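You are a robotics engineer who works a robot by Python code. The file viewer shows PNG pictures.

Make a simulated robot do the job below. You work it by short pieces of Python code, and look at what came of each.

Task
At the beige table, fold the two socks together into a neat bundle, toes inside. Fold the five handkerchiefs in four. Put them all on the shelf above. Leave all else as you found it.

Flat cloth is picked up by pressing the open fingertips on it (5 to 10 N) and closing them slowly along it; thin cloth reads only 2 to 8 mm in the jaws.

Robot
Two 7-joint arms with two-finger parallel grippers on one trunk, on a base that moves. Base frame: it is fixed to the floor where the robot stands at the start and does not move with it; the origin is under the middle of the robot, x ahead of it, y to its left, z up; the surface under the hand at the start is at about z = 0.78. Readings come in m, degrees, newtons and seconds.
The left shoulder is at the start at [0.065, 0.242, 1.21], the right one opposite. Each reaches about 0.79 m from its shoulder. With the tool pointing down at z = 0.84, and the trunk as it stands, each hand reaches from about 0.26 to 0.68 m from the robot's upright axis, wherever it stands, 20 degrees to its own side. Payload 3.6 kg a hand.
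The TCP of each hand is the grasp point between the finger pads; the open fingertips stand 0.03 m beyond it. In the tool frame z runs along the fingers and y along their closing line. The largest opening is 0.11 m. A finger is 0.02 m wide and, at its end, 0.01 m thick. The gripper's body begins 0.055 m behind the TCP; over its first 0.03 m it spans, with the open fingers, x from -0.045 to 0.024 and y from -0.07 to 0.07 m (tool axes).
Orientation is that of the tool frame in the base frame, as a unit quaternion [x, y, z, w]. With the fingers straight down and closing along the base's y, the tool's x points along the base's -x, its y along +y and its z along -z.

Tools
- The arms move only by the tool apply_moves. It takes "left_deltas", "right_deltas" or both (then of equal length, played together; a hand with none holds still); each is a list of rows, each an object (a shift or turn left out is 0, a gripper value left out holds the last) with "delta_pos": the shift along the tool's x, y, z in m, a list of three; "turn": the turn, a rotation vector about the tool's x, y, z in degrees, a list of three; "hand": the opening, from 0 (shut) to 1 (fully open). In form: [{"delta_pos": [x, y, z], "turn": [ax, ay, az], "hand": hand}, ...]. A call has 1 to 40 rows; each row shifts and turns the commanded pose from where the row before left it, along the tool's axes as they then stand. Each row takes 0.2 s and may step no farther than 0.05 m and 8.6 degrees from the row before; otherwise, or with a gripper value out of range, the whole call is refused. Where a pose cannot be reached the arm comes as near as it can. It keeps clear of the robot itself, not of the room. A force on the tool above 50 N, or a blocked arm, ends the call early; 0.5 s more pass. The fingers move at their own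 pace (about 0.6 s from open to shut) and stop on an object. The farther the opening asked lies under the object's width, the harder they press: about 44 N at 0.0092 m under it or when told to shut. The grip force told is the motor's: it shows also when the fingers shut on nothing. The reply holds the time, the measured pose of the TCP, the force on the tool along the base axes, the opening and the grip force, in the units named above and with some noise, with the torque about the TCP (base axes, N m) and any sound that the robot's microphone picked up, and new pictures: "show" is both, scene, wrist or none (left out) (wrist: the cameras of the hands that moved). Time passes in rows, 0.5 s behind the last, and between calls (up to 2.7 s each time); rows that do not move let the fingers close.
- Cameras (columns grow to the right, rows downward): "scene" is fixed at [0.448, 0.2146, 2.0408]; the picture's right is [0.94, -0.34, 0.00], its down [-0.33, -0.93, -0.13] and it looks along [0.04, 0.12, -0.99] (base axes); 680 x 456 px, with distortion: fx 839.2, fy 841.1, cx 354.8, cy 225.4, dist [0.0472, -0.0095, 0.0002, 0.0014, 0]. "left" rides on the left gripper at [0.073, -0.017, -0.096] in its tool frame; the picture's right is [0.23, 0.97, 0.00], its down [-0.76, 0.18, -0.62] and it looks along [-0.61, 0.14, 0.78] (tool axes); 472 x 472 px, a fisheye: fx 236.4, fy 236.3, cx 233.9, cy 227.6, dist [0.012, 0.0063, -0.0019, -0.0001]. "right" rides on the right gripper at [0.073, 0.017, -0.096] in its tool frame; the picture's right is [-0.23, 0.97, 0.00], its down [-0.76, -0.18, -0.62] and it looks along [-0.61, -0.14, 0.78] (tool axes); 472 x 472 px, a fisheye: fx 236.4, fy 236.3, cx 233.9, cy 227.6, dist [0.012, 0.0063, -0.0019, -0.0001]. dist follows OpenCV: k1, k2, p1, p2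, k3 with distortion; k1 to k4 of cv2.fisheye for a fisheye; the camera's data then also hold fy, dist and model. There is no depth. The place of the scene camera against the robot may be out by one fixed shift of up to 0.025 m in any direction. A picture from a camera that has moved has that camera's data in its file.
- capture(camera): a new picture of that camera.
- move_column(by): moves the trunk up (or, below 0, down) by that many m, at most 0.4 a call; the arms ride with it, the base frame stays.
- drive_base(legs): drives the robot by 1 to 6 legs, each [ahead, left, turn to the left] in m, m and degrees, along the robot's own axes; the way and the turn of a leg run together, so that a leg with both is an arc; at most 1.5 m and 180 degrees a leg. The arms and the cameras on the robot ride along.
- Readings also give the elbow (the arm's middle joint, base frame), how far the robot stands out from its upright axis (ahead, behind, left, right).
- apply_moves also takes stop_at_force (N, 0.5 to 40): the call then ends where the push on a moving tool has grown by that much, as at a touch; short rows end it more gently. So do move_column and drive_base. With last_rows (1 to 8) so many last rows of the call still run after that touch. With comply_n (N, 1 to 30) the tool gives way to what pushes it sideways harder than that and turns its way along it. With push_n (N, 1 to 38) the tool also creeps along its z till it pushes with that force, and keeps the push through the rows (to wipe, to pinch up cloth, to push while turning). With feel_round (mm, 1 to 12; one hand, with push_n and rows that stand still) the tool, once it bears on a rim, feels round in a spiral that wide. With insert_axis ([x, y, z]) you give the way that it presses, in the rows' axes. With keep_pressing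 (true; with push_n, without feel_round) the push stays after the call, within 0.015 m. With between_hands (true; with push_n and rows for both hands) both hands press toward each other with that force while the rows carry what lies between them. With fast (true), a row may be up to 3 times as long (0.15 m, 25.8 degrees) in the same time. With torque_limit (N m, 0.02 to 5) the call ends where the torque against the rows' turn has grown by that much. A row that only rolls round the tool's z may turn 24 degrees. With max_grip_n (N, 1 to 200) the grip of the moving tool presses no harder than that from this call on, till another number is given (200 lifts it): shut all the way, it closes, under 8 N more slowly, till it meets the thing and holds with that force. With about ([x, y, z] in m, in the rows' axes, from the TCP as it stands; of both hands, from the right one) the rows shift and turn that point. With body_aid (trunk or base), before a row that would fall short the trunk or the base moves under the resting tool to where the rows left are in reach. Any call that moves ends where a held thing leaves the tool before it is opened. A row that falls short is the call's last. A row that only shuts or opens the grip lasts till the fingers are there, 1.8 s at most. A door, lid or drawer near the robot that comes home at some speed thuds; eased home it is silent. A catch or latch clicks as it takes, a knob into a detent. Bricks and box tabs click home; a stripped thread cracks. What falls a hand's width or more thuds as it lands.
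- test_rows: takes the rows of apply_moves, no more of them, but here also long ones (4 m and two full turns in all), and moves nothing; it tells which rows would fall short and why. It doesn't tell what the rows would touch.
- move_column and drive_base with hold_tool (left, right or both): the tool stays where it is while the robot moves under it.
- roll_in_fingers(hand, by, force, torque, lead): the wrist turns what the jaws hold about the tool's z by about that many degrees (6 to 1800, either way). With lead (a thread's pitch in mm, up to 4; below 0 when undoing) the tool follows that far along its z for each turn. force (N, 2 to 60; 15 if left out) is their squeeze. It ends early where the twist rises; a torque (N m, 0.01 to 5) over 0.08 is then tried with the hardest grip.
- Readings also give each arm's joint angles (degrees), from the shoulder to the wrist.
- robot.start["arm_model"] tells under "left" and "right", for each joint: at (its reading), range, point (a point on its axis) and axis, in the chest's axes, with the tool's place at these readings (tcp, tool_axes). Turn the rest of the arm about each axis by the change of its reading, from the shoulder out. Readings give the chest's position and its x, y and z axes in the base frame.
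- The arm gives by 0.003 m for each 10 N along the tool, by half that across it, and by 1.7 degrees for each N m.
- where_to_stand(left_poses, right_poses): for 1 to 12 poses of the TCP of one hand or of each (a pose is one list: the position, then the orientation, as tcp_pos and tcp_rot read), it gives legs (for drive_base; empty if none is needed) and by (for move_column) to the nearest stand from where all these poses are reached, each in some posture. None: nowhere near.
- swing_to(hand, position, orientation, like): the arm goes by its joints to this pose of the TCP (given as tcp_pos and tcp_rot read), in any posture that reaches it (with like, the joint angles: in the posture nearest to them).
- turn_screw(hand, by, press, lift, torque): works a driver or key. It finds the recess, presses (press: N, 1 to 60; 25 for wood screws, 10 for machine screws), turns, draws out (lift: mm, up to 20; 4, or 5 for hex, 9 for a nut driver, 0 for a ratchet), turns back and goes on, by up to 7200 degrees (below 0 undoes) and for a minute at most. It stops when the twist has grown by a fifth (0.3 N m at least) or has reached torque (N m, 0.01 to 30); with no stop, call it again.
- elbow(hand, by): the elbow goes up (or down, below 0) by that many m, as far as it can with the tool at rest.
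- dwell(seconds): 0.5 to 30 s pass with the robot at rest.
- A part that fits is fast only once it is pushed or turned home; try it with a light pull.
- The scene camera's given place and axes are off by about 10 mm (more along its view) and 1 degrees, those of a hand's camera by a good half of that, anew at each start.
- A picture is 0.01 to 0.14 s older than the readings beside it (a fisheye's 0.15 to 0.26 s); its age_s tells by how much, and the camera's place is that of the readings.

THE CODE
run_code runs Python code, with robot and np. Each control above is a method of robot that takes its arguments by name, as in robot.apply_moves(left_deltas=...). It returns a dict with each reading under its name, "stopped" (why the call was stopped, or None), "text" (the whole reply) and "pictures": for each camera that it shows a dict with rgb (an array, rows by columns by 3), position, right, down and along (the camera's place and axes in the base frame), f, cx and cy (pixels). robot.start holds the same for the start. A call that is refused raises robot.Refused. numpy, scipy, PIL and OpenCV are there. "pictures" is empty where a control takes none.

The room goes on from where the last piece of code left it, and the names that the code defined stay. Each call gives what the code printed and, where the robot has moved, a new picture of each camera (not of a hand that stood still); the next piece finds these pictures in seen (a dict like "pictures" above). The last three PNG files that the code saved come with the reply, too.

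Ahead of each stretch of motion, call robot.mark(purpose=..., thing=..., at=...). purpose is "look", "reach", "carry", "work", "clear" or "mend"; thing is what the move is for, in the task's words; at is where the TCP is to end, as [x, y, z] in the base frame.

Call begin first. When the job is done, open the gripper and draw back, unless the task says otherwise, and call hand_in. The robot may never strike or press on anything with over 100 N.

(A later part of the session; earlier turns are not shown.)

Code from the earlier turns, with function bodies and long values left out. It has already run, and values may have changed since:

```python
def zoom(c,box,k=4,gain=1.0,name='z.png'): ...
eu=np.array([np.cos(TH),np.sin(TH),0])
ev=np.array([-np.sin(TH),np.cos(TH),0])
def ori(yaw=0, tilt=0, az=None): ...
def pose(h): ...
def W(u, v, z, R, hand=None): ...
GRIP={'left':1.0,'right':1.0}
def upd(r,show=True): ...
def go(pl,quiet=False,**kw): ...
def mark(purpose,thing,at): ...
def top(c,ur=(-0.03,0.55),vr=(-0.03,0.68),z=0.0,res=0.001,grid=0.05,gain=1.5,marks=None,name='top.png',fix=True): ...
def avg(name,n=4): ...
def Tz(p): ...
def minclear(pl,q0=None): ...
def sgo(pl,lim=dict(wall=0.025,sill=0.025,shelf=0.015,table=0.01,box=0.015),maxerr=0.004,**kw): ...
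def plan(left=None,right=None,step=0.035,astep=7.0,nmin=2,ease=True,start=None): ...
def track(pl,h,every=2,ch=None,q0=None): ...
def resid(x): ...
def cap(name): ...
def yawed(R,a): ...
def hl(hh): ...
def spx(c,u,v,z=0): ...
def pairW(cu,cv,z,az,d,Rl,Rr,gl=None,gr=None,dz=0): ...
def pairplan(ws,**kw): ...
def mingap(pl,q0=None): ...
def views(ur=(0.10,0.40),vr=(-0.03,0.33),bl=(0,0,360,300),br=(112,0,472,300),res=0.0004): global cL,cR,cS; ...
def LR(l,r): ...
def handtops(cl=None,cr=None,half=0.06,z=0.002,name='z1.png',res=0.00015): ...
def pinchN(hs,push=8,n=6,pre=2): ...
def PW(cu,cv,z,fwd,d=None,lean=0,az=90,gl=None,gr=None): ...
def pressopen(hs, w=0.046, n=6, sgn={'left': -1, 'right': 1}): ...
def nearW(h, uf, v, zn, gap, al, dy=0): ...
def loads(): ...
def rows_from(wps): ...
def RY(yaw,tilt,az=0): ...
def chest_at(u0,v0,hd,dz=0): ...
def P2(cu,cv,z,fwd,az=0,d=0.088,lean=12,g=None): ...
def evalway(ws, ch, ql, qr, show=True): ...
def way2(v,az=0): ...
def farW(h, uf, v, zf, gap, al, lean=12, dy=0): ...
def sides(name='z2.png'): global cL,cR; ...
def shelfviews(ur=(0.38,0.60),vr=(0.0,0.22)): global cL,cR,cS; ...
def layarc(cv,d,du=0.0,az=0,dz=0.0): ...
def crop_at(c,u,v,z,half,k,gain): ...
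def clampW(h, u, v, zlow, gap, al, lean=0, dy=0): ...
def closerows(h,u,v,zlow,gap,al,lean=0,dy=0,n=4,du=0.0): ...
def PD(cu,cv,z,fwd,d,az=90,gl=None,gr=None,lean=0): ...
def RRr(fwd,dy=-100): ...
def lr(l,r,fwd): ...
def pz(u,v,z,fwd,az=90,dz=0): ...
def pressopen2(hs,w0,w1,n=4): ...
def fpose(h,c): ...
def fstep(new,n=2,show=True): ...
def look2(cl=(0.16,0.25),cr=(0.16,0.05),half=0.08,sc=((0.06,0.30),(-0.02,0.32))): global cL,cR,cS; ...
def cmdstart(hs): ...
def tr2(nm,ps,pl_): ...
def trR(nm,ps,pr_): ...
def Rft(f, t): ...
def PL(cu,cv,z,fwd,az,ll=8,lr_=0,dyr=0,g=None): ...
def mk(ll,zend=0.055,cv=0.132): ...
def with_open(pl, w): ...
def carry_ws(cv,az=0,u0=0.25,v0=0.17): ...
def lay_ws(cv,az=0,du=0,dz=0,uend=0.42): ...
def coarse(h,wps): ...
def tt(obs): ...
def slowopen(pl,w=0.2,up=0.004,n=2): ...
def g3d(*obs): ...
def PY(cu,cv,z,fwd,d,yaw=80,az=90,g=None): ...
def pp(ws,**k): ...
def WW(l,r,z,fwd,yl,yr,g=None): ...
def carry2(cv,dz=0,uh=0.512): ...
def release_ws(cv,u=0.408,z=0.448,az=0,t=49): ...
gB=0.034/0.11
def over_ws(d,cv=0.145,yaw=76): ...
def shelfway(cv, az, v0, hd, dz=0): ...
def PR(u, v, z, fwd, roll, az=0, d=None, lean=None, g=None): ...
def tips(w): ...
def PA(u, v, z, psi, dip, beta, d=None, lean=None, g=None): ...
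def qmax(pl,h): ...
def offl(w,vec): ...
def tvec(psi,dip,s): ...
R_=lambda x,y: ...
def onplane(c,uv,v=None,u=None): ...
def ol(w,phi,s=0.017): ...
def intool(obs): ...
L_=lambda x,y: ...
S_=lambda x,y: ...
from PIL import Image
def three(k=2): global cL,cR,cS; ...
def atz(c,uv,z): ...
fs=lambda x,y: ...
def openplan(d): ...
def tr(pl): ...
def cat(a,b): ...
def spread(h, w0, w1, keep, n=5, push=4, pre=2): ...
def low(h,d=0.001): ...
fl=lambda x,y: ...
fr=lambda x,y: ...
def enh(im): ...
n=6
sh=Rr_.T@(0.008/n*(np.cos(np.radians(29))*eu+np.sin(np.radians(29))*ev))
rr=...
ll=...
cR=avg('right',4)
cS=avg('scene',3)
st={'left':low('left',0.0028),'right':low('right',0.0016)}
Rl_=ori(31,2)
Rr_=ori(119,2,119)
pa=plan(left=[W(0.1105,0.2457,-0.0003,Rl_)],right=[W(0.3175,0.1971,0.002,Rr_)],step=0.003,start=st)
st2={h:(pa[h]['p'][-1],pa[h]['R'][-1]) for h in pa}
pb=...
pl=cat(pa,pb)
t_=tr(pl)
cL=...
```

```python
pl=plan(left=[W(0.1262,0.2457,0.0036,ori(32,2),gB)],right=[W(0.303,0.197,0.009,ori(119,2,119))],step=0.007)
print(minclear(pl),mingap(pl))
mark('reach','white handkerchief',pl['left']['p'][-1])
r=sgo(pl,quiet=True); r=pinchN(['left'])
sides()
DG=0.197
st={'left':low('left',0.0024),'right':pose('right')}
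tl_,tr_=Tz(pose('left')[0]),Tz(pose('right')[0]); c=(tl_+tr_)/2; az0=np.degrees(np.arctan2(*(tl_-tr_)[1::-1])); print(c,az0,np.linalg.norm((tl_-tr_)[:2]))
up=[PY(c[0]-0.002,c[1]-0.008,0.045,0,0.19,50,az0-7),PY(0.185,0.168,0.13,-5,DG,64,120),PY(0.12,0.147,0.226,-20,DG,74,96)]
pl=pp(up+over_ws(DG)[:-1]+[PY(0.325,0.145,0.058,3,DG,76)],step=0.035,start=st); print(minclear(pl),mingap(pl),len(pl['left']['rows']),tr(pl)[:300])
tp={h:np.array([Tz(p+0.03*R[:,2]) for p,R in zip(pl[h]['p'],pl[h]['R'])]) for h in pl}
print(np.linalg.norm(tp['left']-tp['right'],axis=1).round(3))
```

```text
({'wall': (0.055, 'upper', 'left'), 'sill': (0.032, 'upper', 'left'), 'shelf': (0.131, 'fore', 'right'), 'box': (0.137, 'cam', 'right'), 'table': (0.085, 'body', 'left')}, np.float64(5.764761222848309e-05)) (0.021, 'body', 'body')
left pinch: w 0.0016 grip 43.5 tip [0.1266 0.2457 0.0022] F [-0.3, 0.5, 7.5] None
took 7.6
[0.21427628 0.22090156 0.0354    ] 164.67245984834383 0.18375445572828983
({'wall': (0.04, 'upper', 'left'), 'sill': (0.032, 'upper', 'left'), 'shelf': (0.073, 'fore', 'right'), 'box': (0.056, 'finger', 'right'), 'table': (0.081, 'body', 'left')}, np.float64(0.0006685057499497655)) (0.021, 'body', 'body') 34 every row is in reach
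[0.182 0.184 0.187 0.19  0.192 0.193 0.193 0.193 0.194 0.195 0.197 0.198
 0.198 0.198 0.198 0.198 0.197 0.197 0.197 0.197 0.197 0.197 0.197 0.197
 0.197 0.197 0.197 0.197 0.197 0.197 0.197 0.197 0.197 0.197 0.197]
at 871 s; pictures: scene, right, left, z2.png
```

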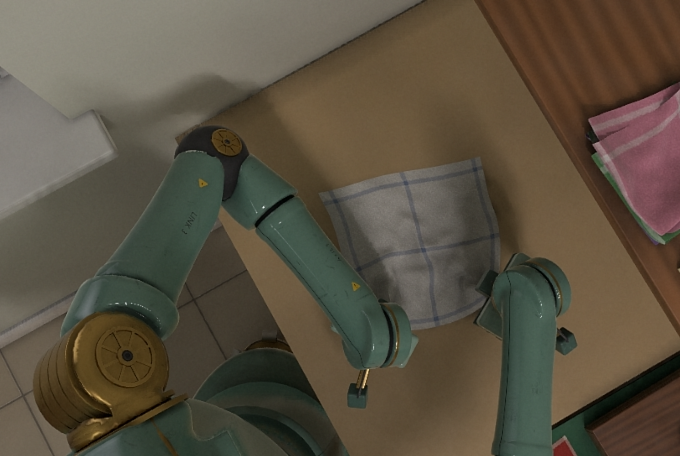

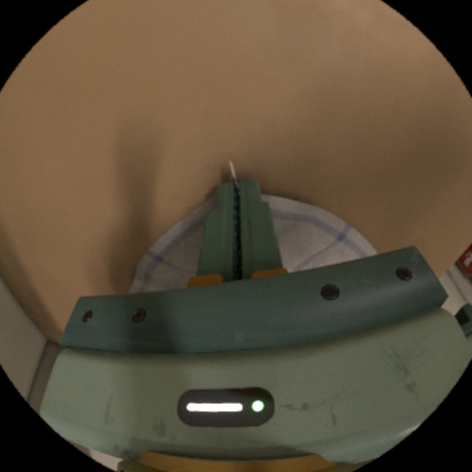

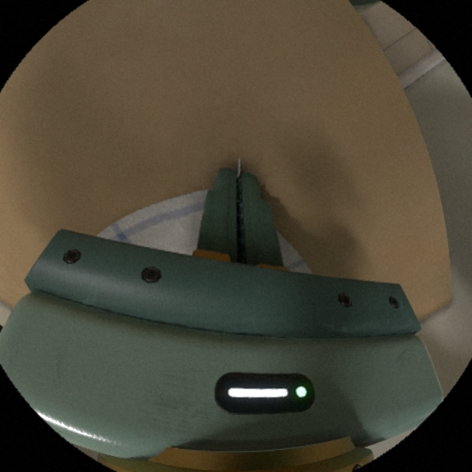

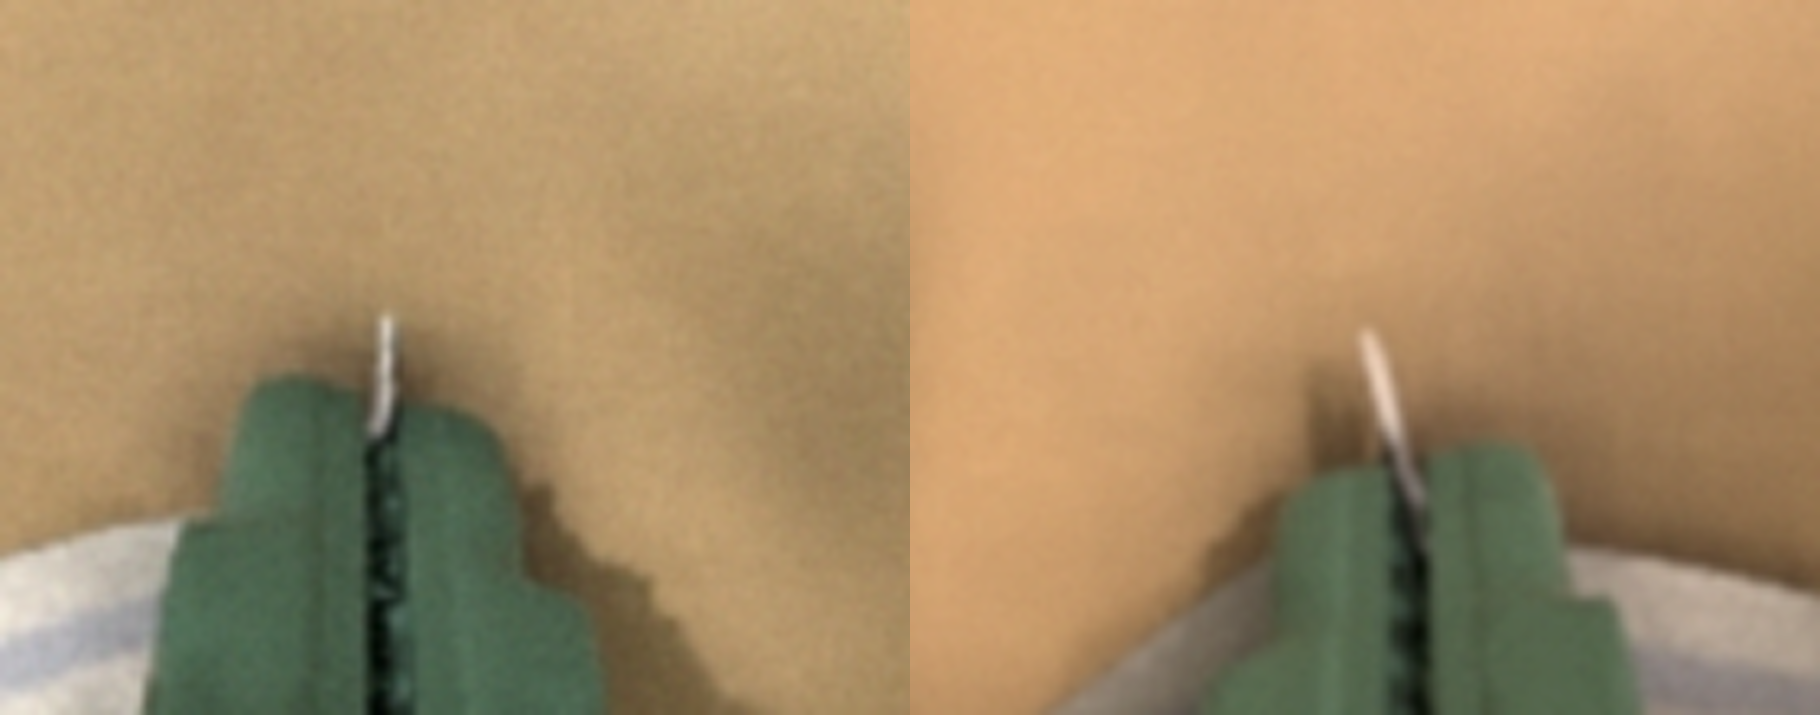

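```python
up=[PY(c[0]-0.002,c[1]-0.008,0.045,0,0.185,50,az0-7),PY(0.185,0.168,0.13,-5,0.19,64,120),PY(0.12,0.147,0.226,-20,0.192,74,96)]
pl=pp(up,step=0.035,start=st); print(minclear(pl),mingap(pl))
mark('work','white handkerchief',pl['right']['p'][-1])
r=sgo(pl)
cS=avg('scene',3); zoom(cS,(300,260,500,456),5,1.7,'zs.png')
```

```text
({'wall': (0.043, 'upper', 'left'), 'sill': (0.032, 'upper', 'left'), 'shelf': (0.075, 'fore', 'right'), 'box': (0.139, 'cam', 'right'), 'table': (0.081, 'body', 'left')}, np.float64(0.0001478284140895363)) (0.021, 'body', 'body')
  | left joints allow a turn about the tool's z of: [250.0, -170.0]
  | right joints allow a turn about the tool's z of: [160.0, -250.0]
  | stops so far: 1
left tip [0.1098 0.2414 0.2257] w 0.0015 F [0.9, -0.7, -0.3] elbowT [0.116 0.522 1.145] q [83, 40, -71, 124, 154, -131, 67]
right tip [0.1309 0.0499 0.2253] w 0.0019 F [-0.4, 1.3, 0.5] elbowT [ 0.165 -0.228  1.187] q [95, 22, -84, 110, 150, -121, 51]
at 875 s; pictures: scene, right, left, zs.png
```

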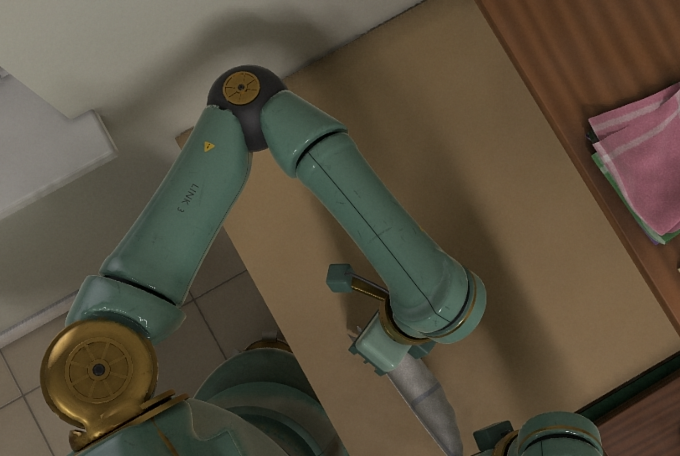

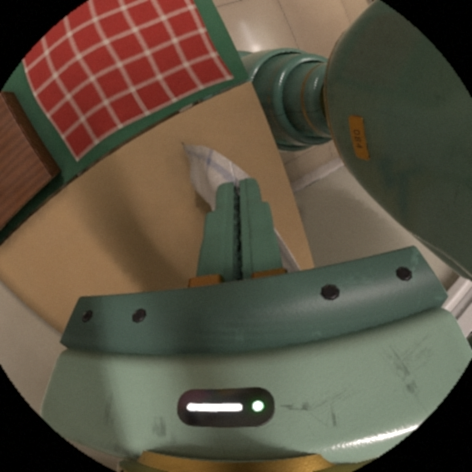

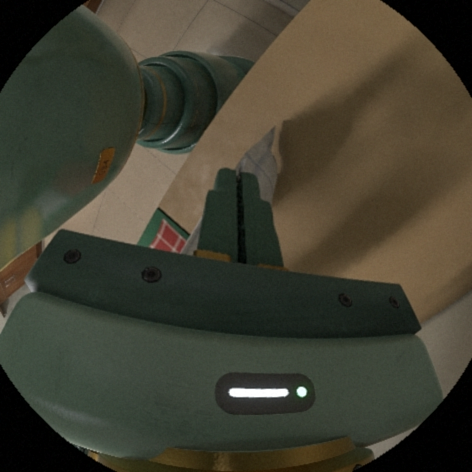

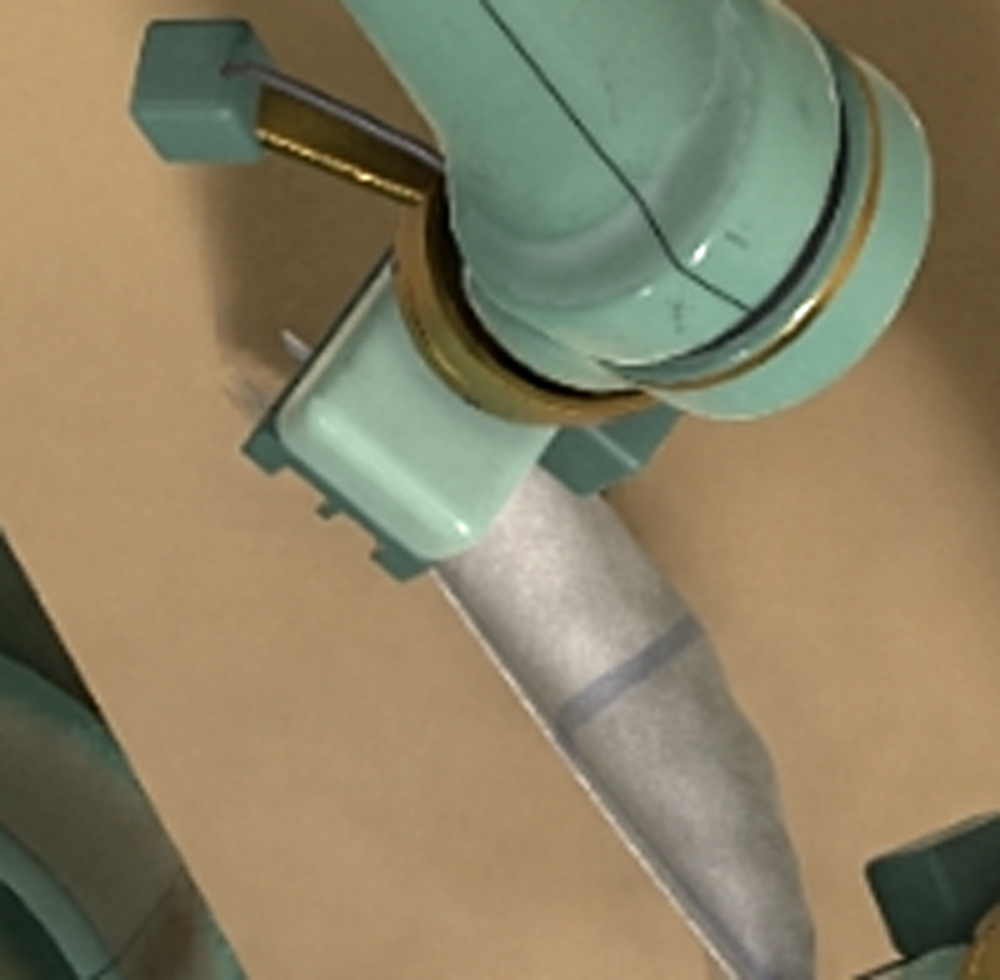

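```python
DG=0.191
pl=pp(over_ws(DG)[:-1]+[PY(0.32,0.145,0.058,3,DG,76)],step=0.035); print(minclear(pl),mingap(pl),tr(pl)[:200])
mark('work','white handkerchief',pl['right']['p'][-1])
r=sgo(pl)
look2(cl=(0.17,0.25),cr=(0.17,0.04),half=0.09,sc=((0.08,0.38),(-0.02,0.32)))
```

```text
({'wall': (0.054, 'upper', 'left'), 'sill': (0.05, 'upper', 'left'), 'shelf': (0.085, 'fore', 'right'), 'box': (0.059, 'finger', 'right'), 'table': (0.131, 'body', 'left')}, np.float64(0.0005852285843223543)) (0.065, 'body', 'body') right hand would fall short: row 6 (row 6: the arm would meet the robot's body; short by 0.007 m and 0.0 degrees; another posture of the arm reaches the last pose; with body_aid the robot looks for a 
  | right hand out of reach, approached as far as the arm can: row 6 (row 6: the arm would meet the robot's body; short by 0.007 m and 0.0 degrees)
  | left joints allow a turn about the tool's z of: [240.0, -170.0]
  | right joints allow a turn about the tool's z of: [0.0, 0.0]
  | stops so far: 1
left tip [-0.033   0.241   0.1839] w 0.0015 F [1.1, -0.7, -0.3] elbowT [0.09  0.525 1.083] q [69, 41, -78, 133, 157, -120, 60]
right tip [-0.0296  0.0504  0.1904] w 0.0019 F [0.0, 0.9, 0.8] elbowT [ 0.145 -0.239  1.103] q [78, 24, -87, 124, 151, -106, 58]
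at 880 s; pictures: scene, right, left, z1.png, top.png
```

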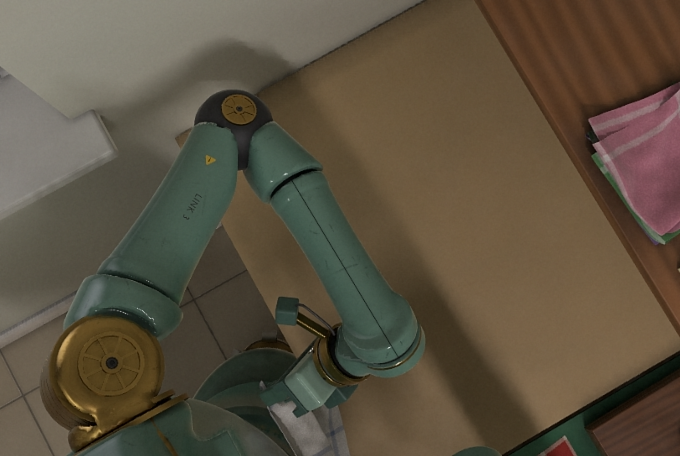

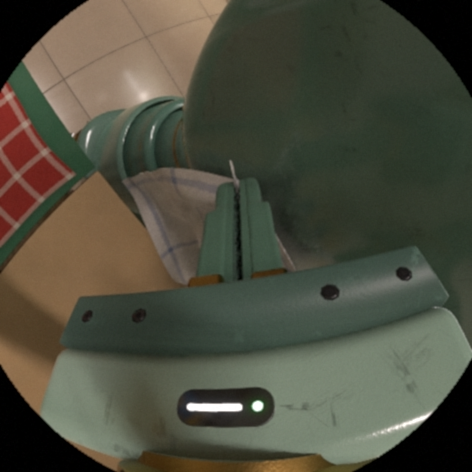

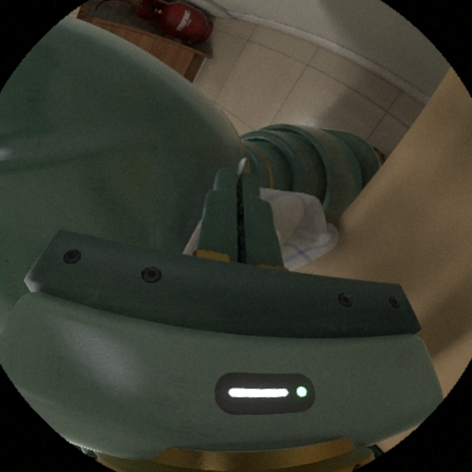

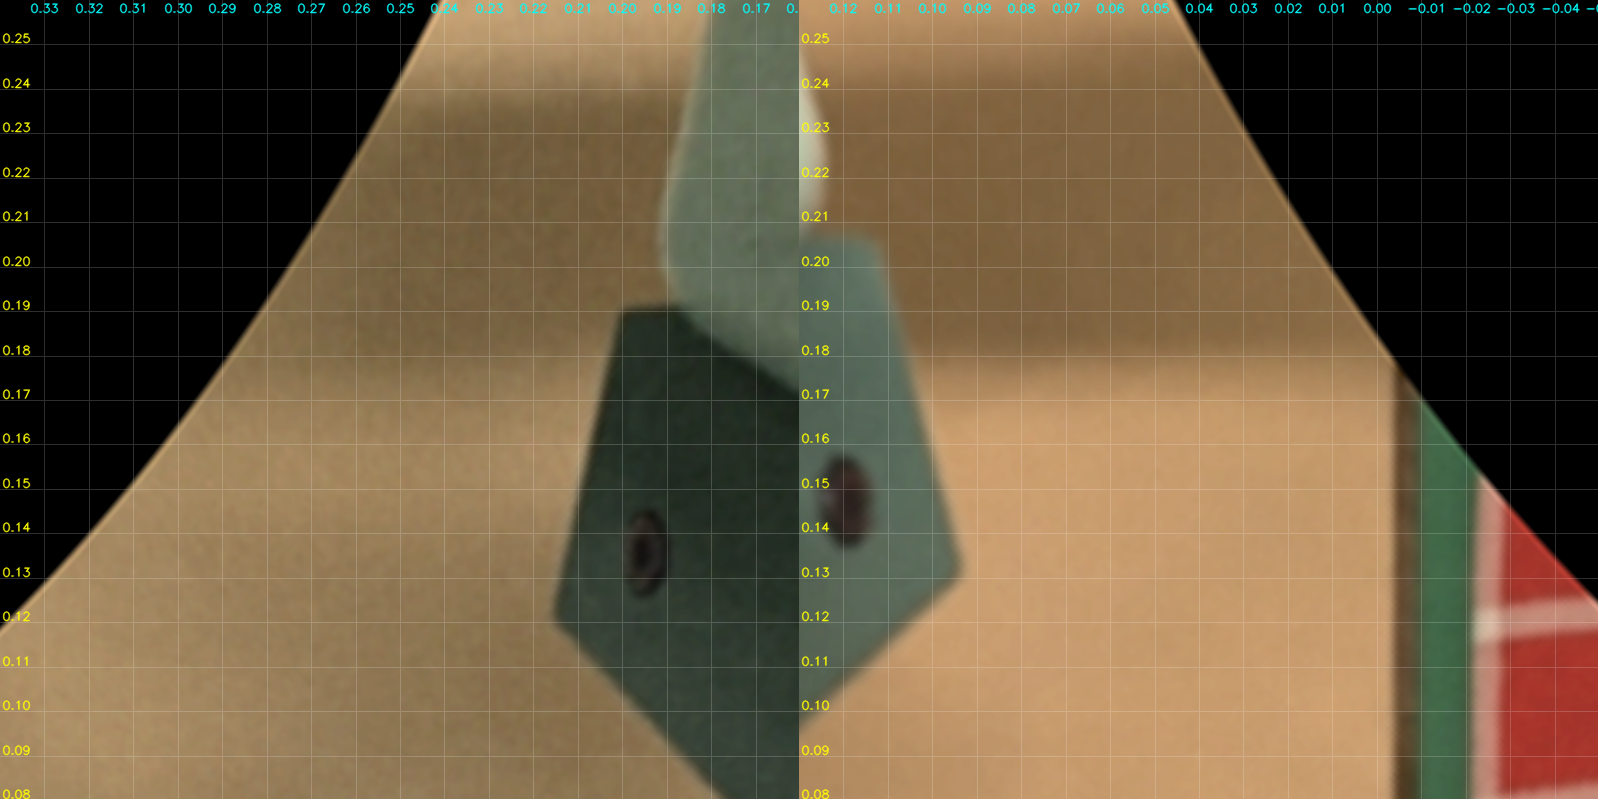

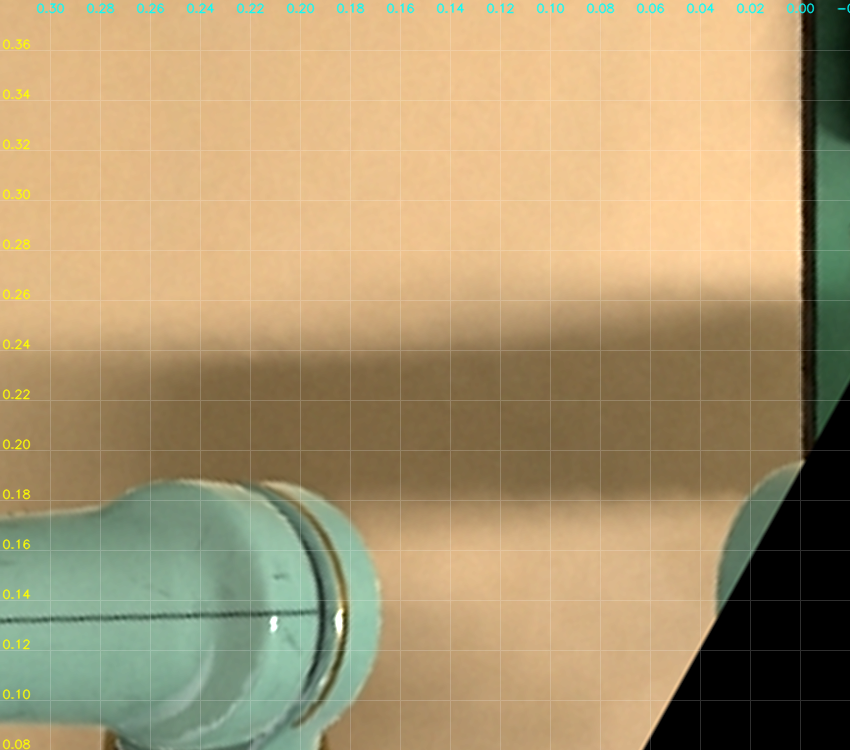

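```python
cL=avg('left',4); cR=avg('right',4); cS=avg('scene',3)
zoom(cL,(230,160,370,290),7,2.4,'zl.png'); zoom(cR,(90,140,250,300),6,1.9,'zr.png'); zoom(cS,(240,340,380,456),7,2,'zs.png')
```

```text
at 881 s; pictures: zl.png, zr.png, zs.png
```

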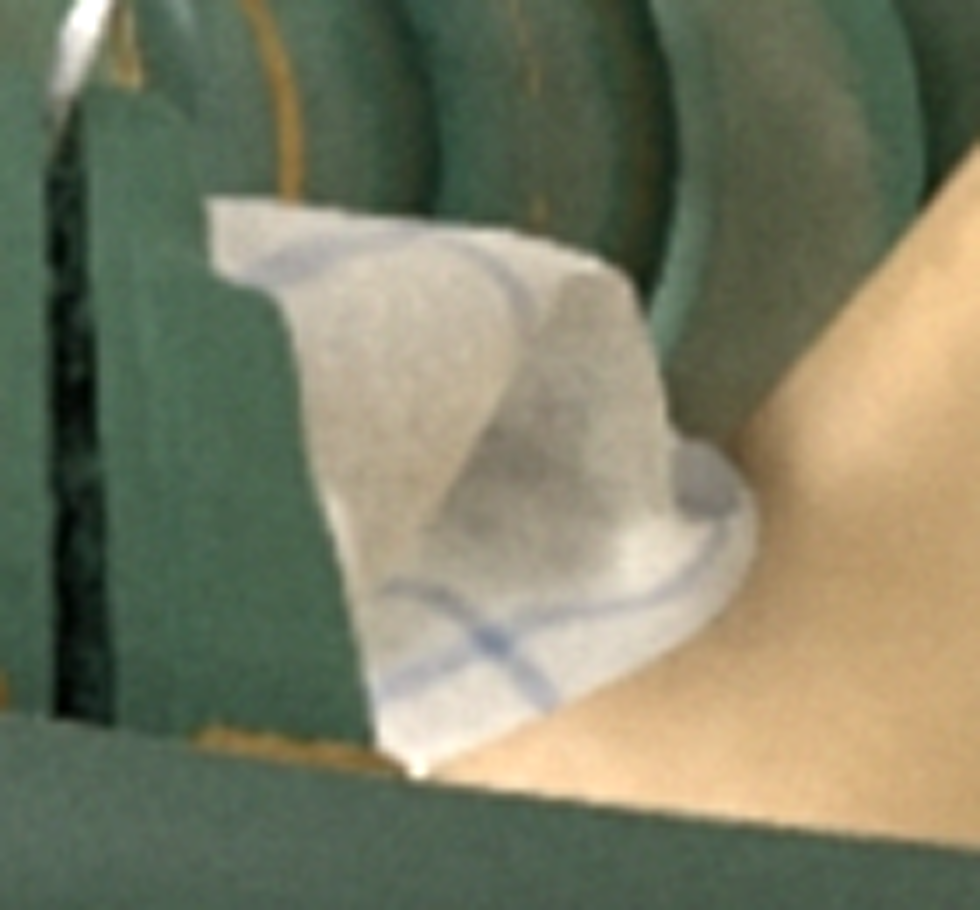

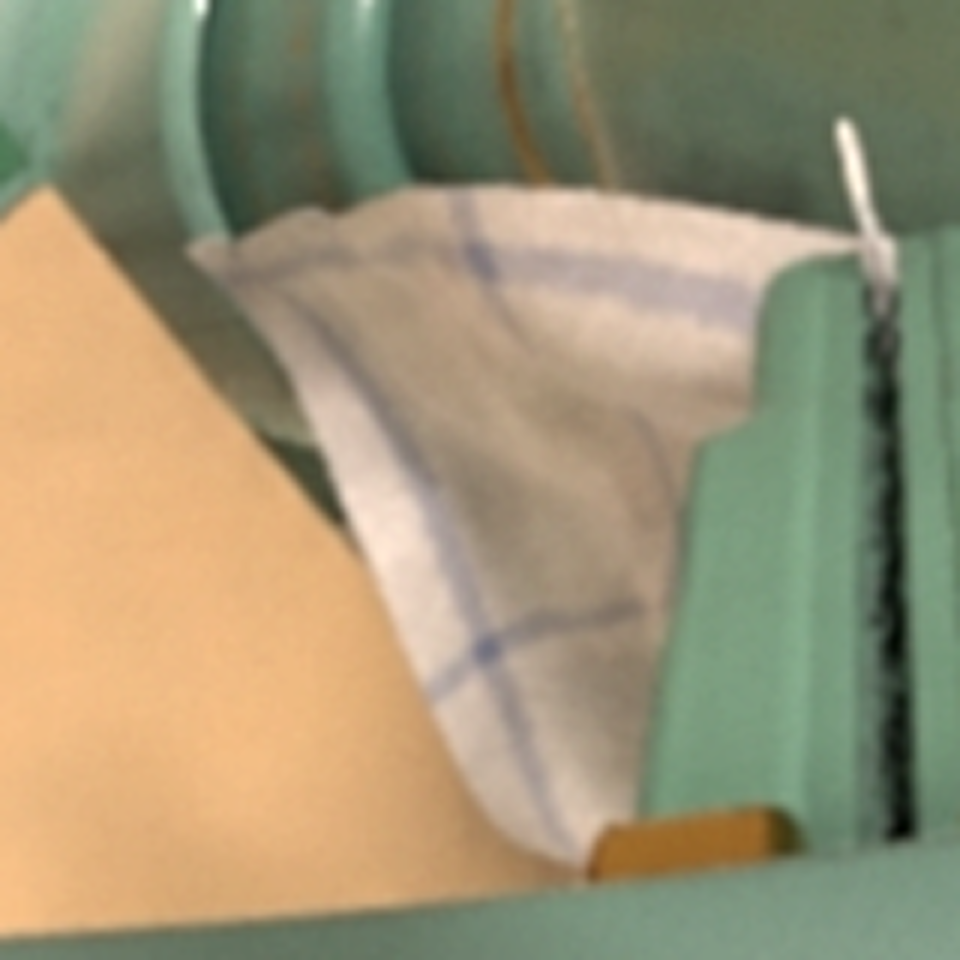

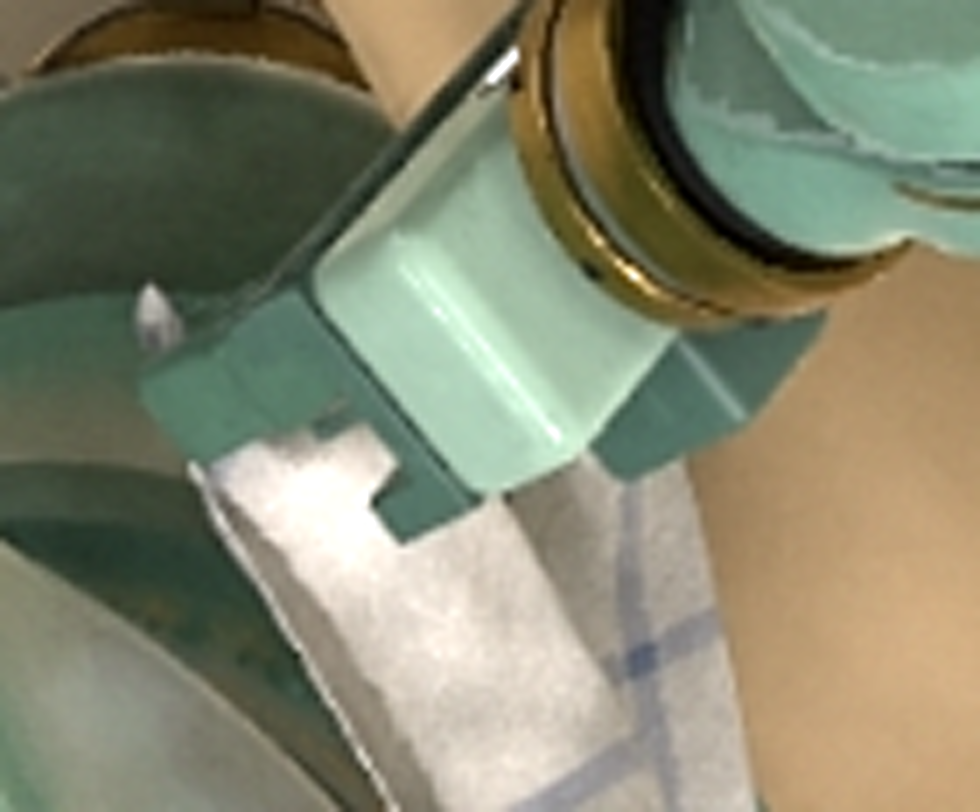

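```python
for u1,u2,u3 in ((-0.028,-0.036,-0.045),(-0.024,-0.03,-0.038),(-0.02,-0.025,-0.035)):
    pl=pp([PY(u1,0.146,0.168,-46,DG,76),PY(u2,0.146,0.135,-45,DG,76),PY(u3,0.146,0.105,-44,DG,76)],step=0.025)
    t_=tr(pl); print(u1,minclear(pl),t_[:150])
    if t_.startswith('every row'): break
if t_.startswith('every row'):
    mark('work','white handkerchief',pl['right']['p'][-1]); r=sgo(pl)
    cL=avg('left',3); cR=avg('right',3)
    zoom(cL,(210,130,400,290),5,2.4,'zl.png'); zoom(cR,(70,110,270,300),5,1.9,'zr.png')
```

```text
-0.028 ({'wall': (0.054, 'upper', 'left'), 'sill': (0.039, 'upper', 'left'), 'shelf': (0.193, 'fore', 'right'), 'box': (0.221, 'upper', 'right'), 'table': (0.112, 'body', 'left')}, np.float64(0.00019460710040707826)) every row is in reach
  | left joints allow a turn about the tool's z of: [260.0, -170.0]
  | right joints allow a turn about the tool's z of: [50.0, -260.0]
  | stops so far: 1
left tip [-0.0453  0.2414  0.1042] w 0.0015 F [1.2, -0.6, -0.8] elbowT [0.055 0.526 1.033] q [56, 41, -80, 130, 140, -121, 55]
right tip [-0.045   0.0503  0.1053] w 0.0019 F [0.1, 0.9, 0.8] elbowT [ 0.118 -0.24   1.045] q [66, 24, -91, 121, 135, -106, 54]
at 883 s; pictures: scene, right, left, zl.png, zr.png
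```

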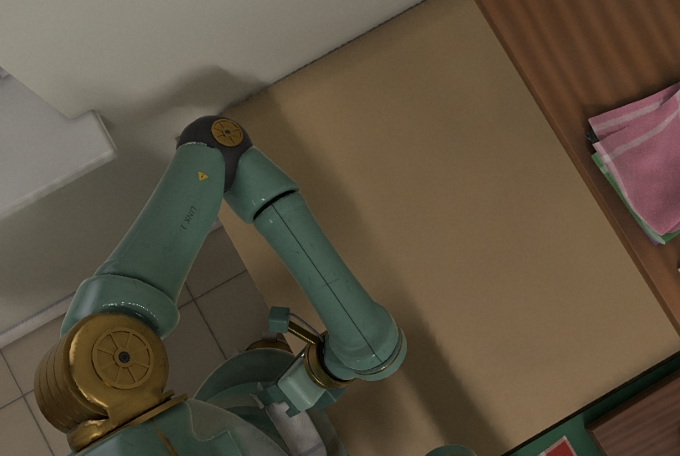

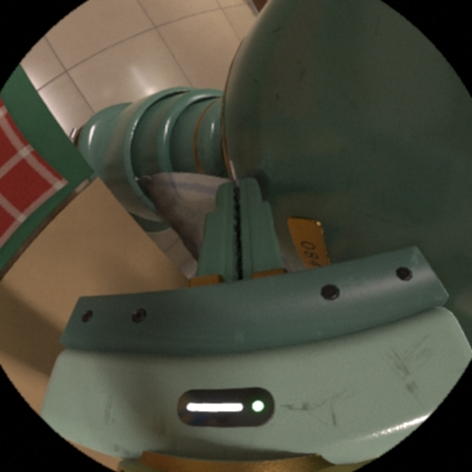

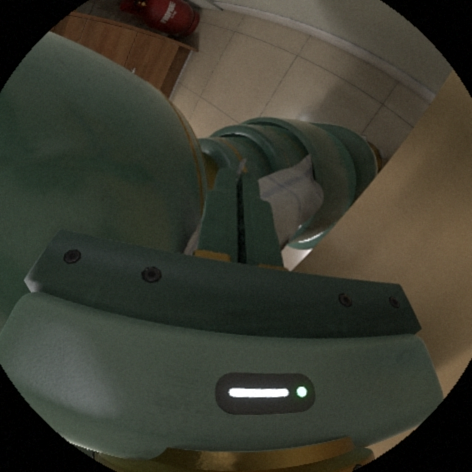

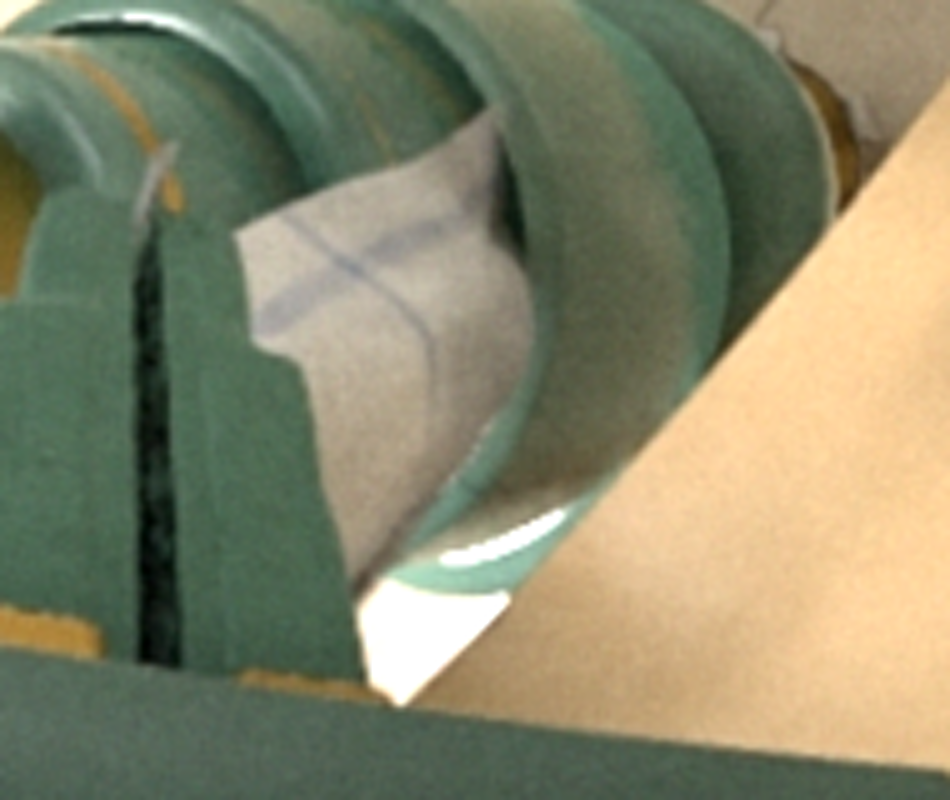

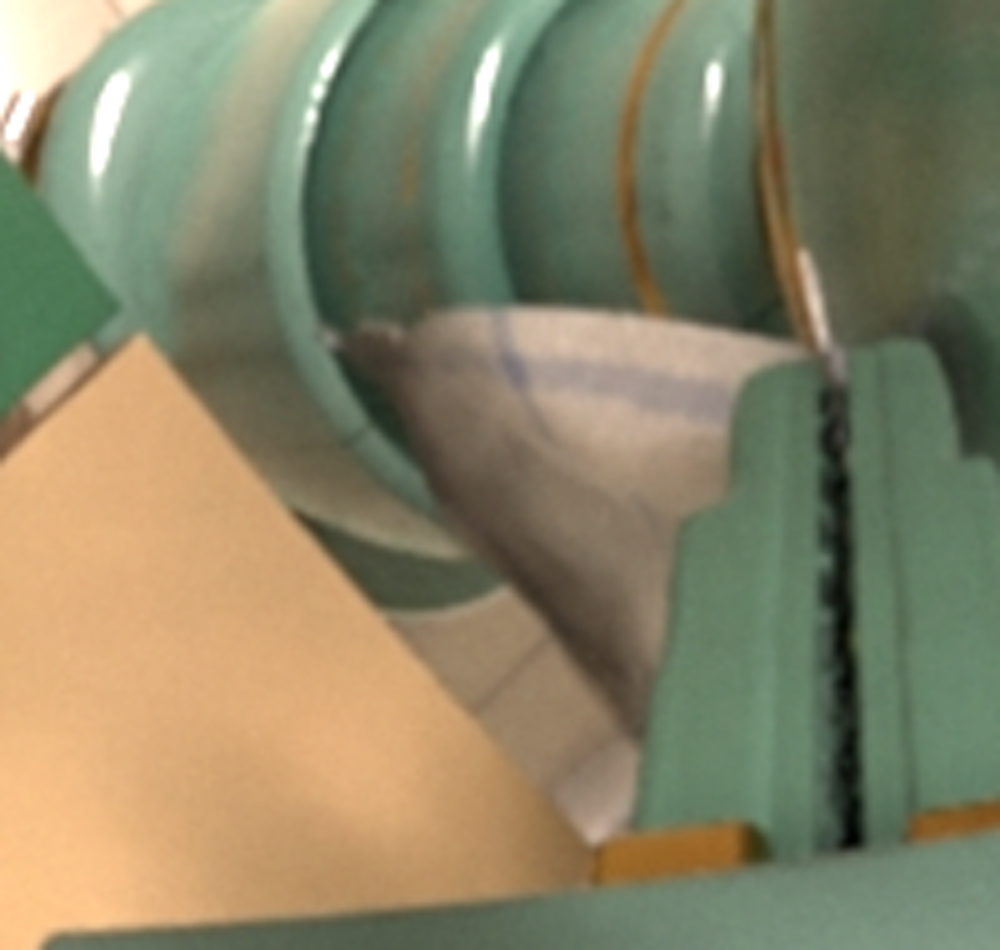

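```python
pl=pp([PY(u,0.145,z,f,DG,76) for u,z,f in [(0.01,0.108,-34),(0.10,0.095,-20),(0.22,0.075,-5),(0.32,0.058,3)]],step=0.035); t_=tr(pl); print(minclear(pl),mingap(pl),t_[:200])
assert t_.startswith('every row')
mark('work','white handkerchief',pl['right']['p'][-1])
r=sgo(pl)
look2(cl=(0.17,0.25),cr=(0.17,0.04),half=0.09,sc=((0.08,0.38),(-0.02,0.32)))
```

```text
({'wall': (0.054, 'upper', 'left'), 'sill': (0.038, 'upper', 'left'), 'shelf': (0.086, 'fore', 'left'), 'box': (0.059, 'finger', 'right'), 'table': (0.111, 'body', 'left')}, np.float64(1.3204125840749675e-05)) (0.066, 'body', 'body') every row is in reach
  | left joints allow a turn about the tool's z of: [180.0, -150.0]
  | right joints allow a turn about the tool's z of: [150.0, -190.0]
  | stops so far: 1
left tip [0.3208 0.2414 0.0583] w 0.0015 F [0.4, -0.1, 0.2] elbowT [0.103 0.443 1.024] q [58, 23, -57, 86, 92, -122, 15]
right tip [0.3201 0.0495 0.0577] w 0.0019 F [0.2, 0.4, 0.9] elbowT [ 0.147 -0.191  1.073] q [72, 15, -78, 78, 96, -107, 19]
at 888 s; pictures: scene, right, left, z1.png, top.png
```

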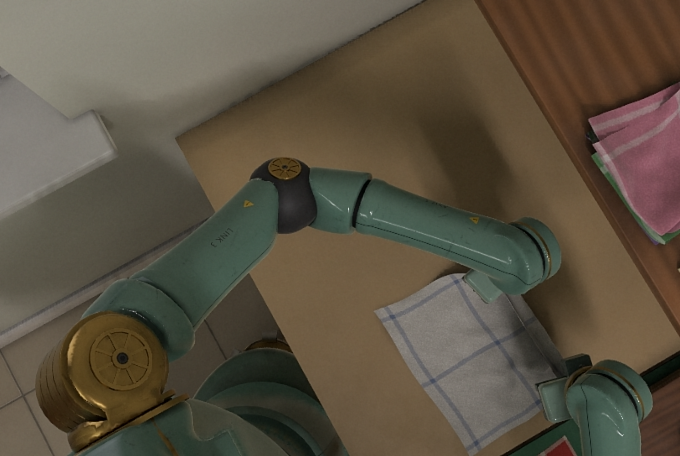

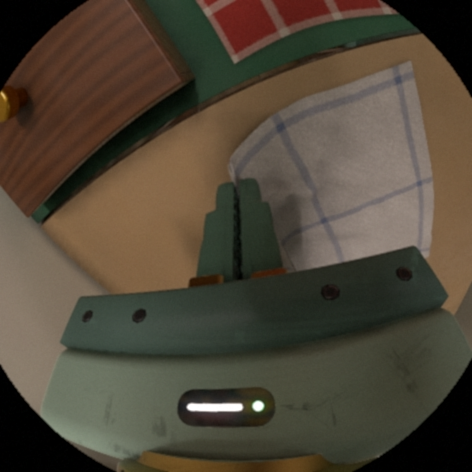

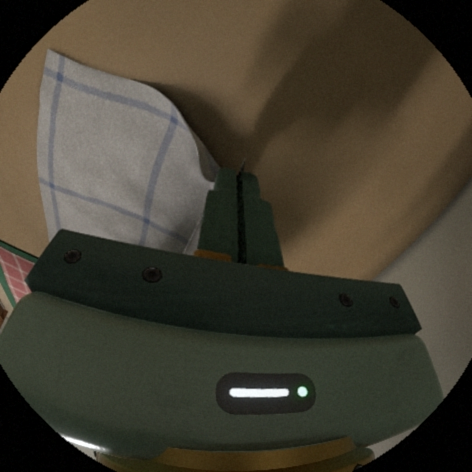

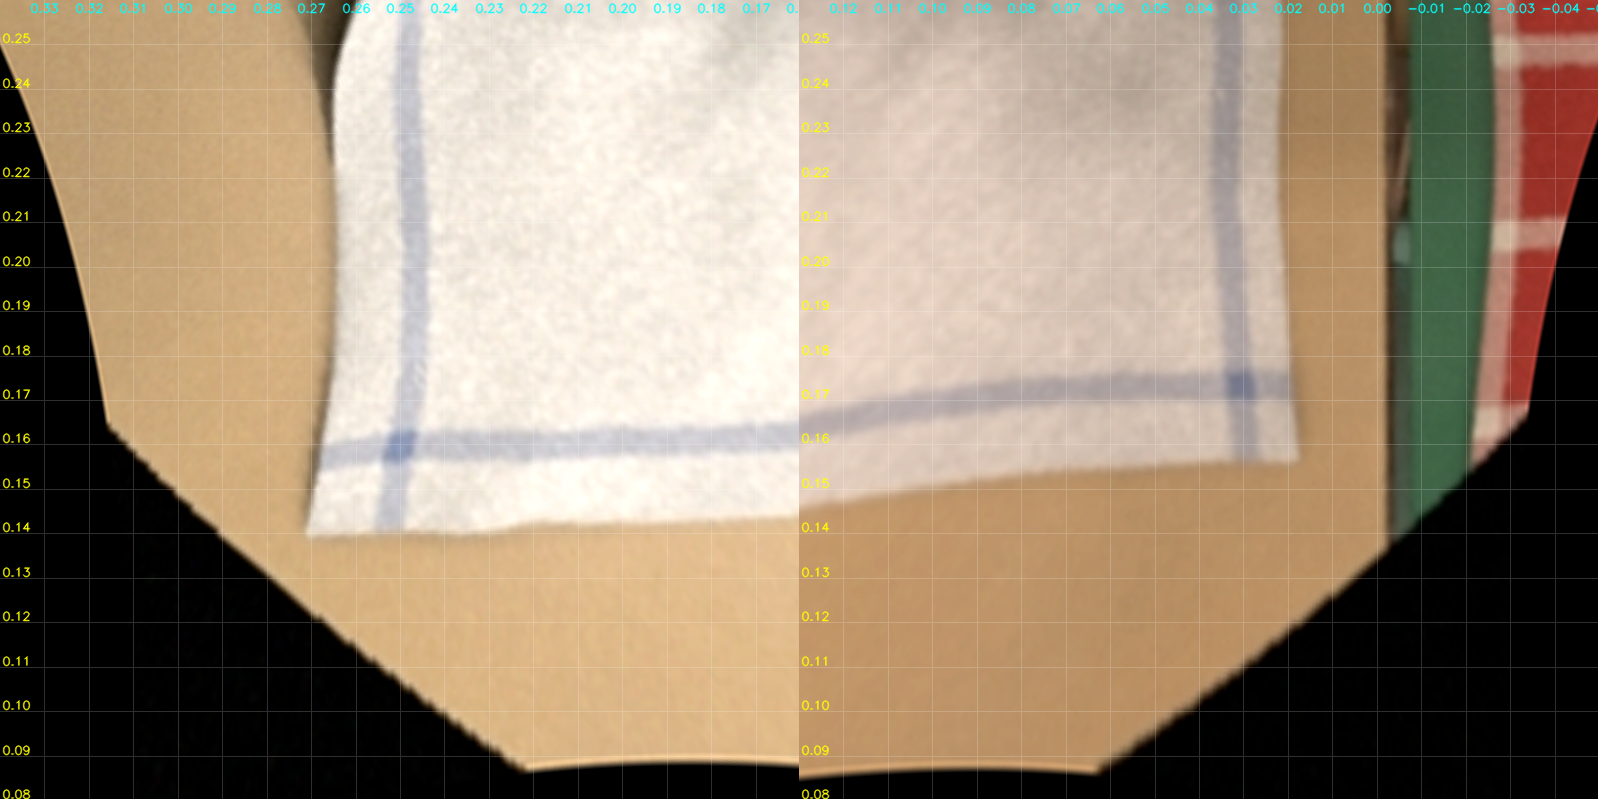

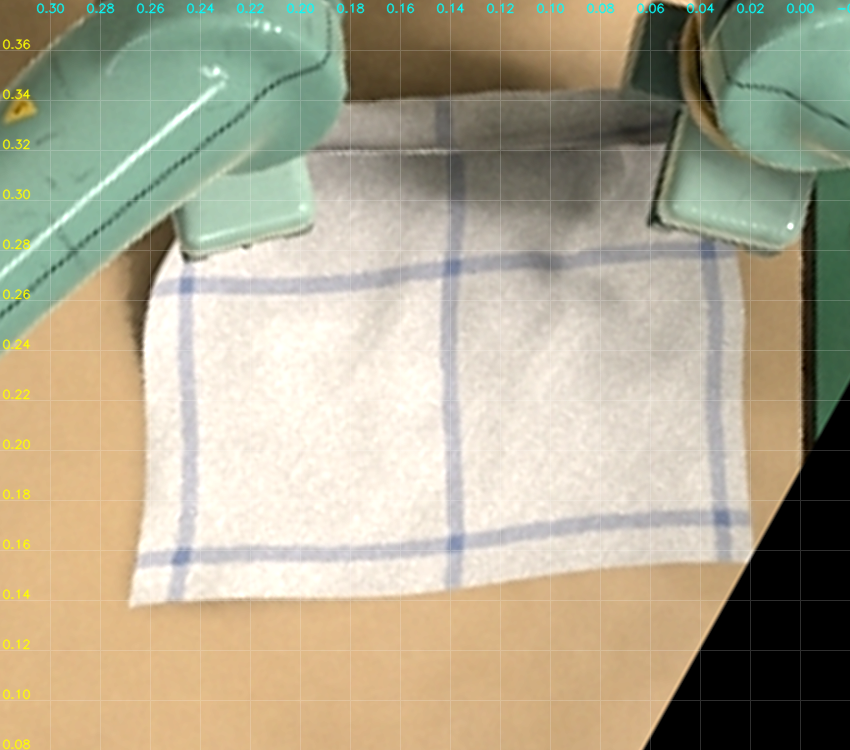

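```python
ws=[WW((0.275,0.241),(0.279,0.0505),0.064,2,-70,72),WW((0.225,0.2408),(0.234,0.0505),0.054,1,-58,62),WW((0.188,0.2405),(0.20,0.0505),0.036,0,-47,54),WW((0.167,0.2402),(0.18,0.0505),0.02,0,-42,50)]
pl=pp(ws,step=0.028); t_=tr(pl); print(minclear(pl),mingap(pl),t_[:200])
assert t_.startswith('every row')
mark('work','white handkerchief',pl['right']['p'][-1])
r=sgo(pl)
look2(cl=(0.19,0.24),cr=(0.20,0.05),half=0.08,sc=((0.10,0.34),(-0.02,0.32)))
```

```text
({'wall': (0.079, 'upper', 'left'), 'sill': (0.043, 'upper', 'left'), 'shelf': (0.085, 'fore', 'left'), 'box': (0.059, 'finger', 'right'), 'table': (0.102, 'body', 'left')}, np.float64(0.00019677755197878118)) (0.025, 'body', 'body') every row is in reach
  | left joints allow a turn about the tool's z of: [240.0, -100.0]
  | right joints allow a turn about the tool's z of: [100.0, -240.0]
  | stops so far: 1
left tip [0.1667 0.2406 0.0207] w 0.0015 F [0.1, -0.1, 0.3] elbowT [0.044 0.502 0.998] q [47, 35, -66, 117, 92, -122, 69]
right tip [0.1797 0.0508 0.0188] w 0.0019 F [0.0, 0.1, 0.8] elbowT [ 0.119 -0.233  1.042] q [66, 22, -88, 106, 93, -107, 67]
at 890 s; pictures: scene, right, left, z1.png, top.png
```

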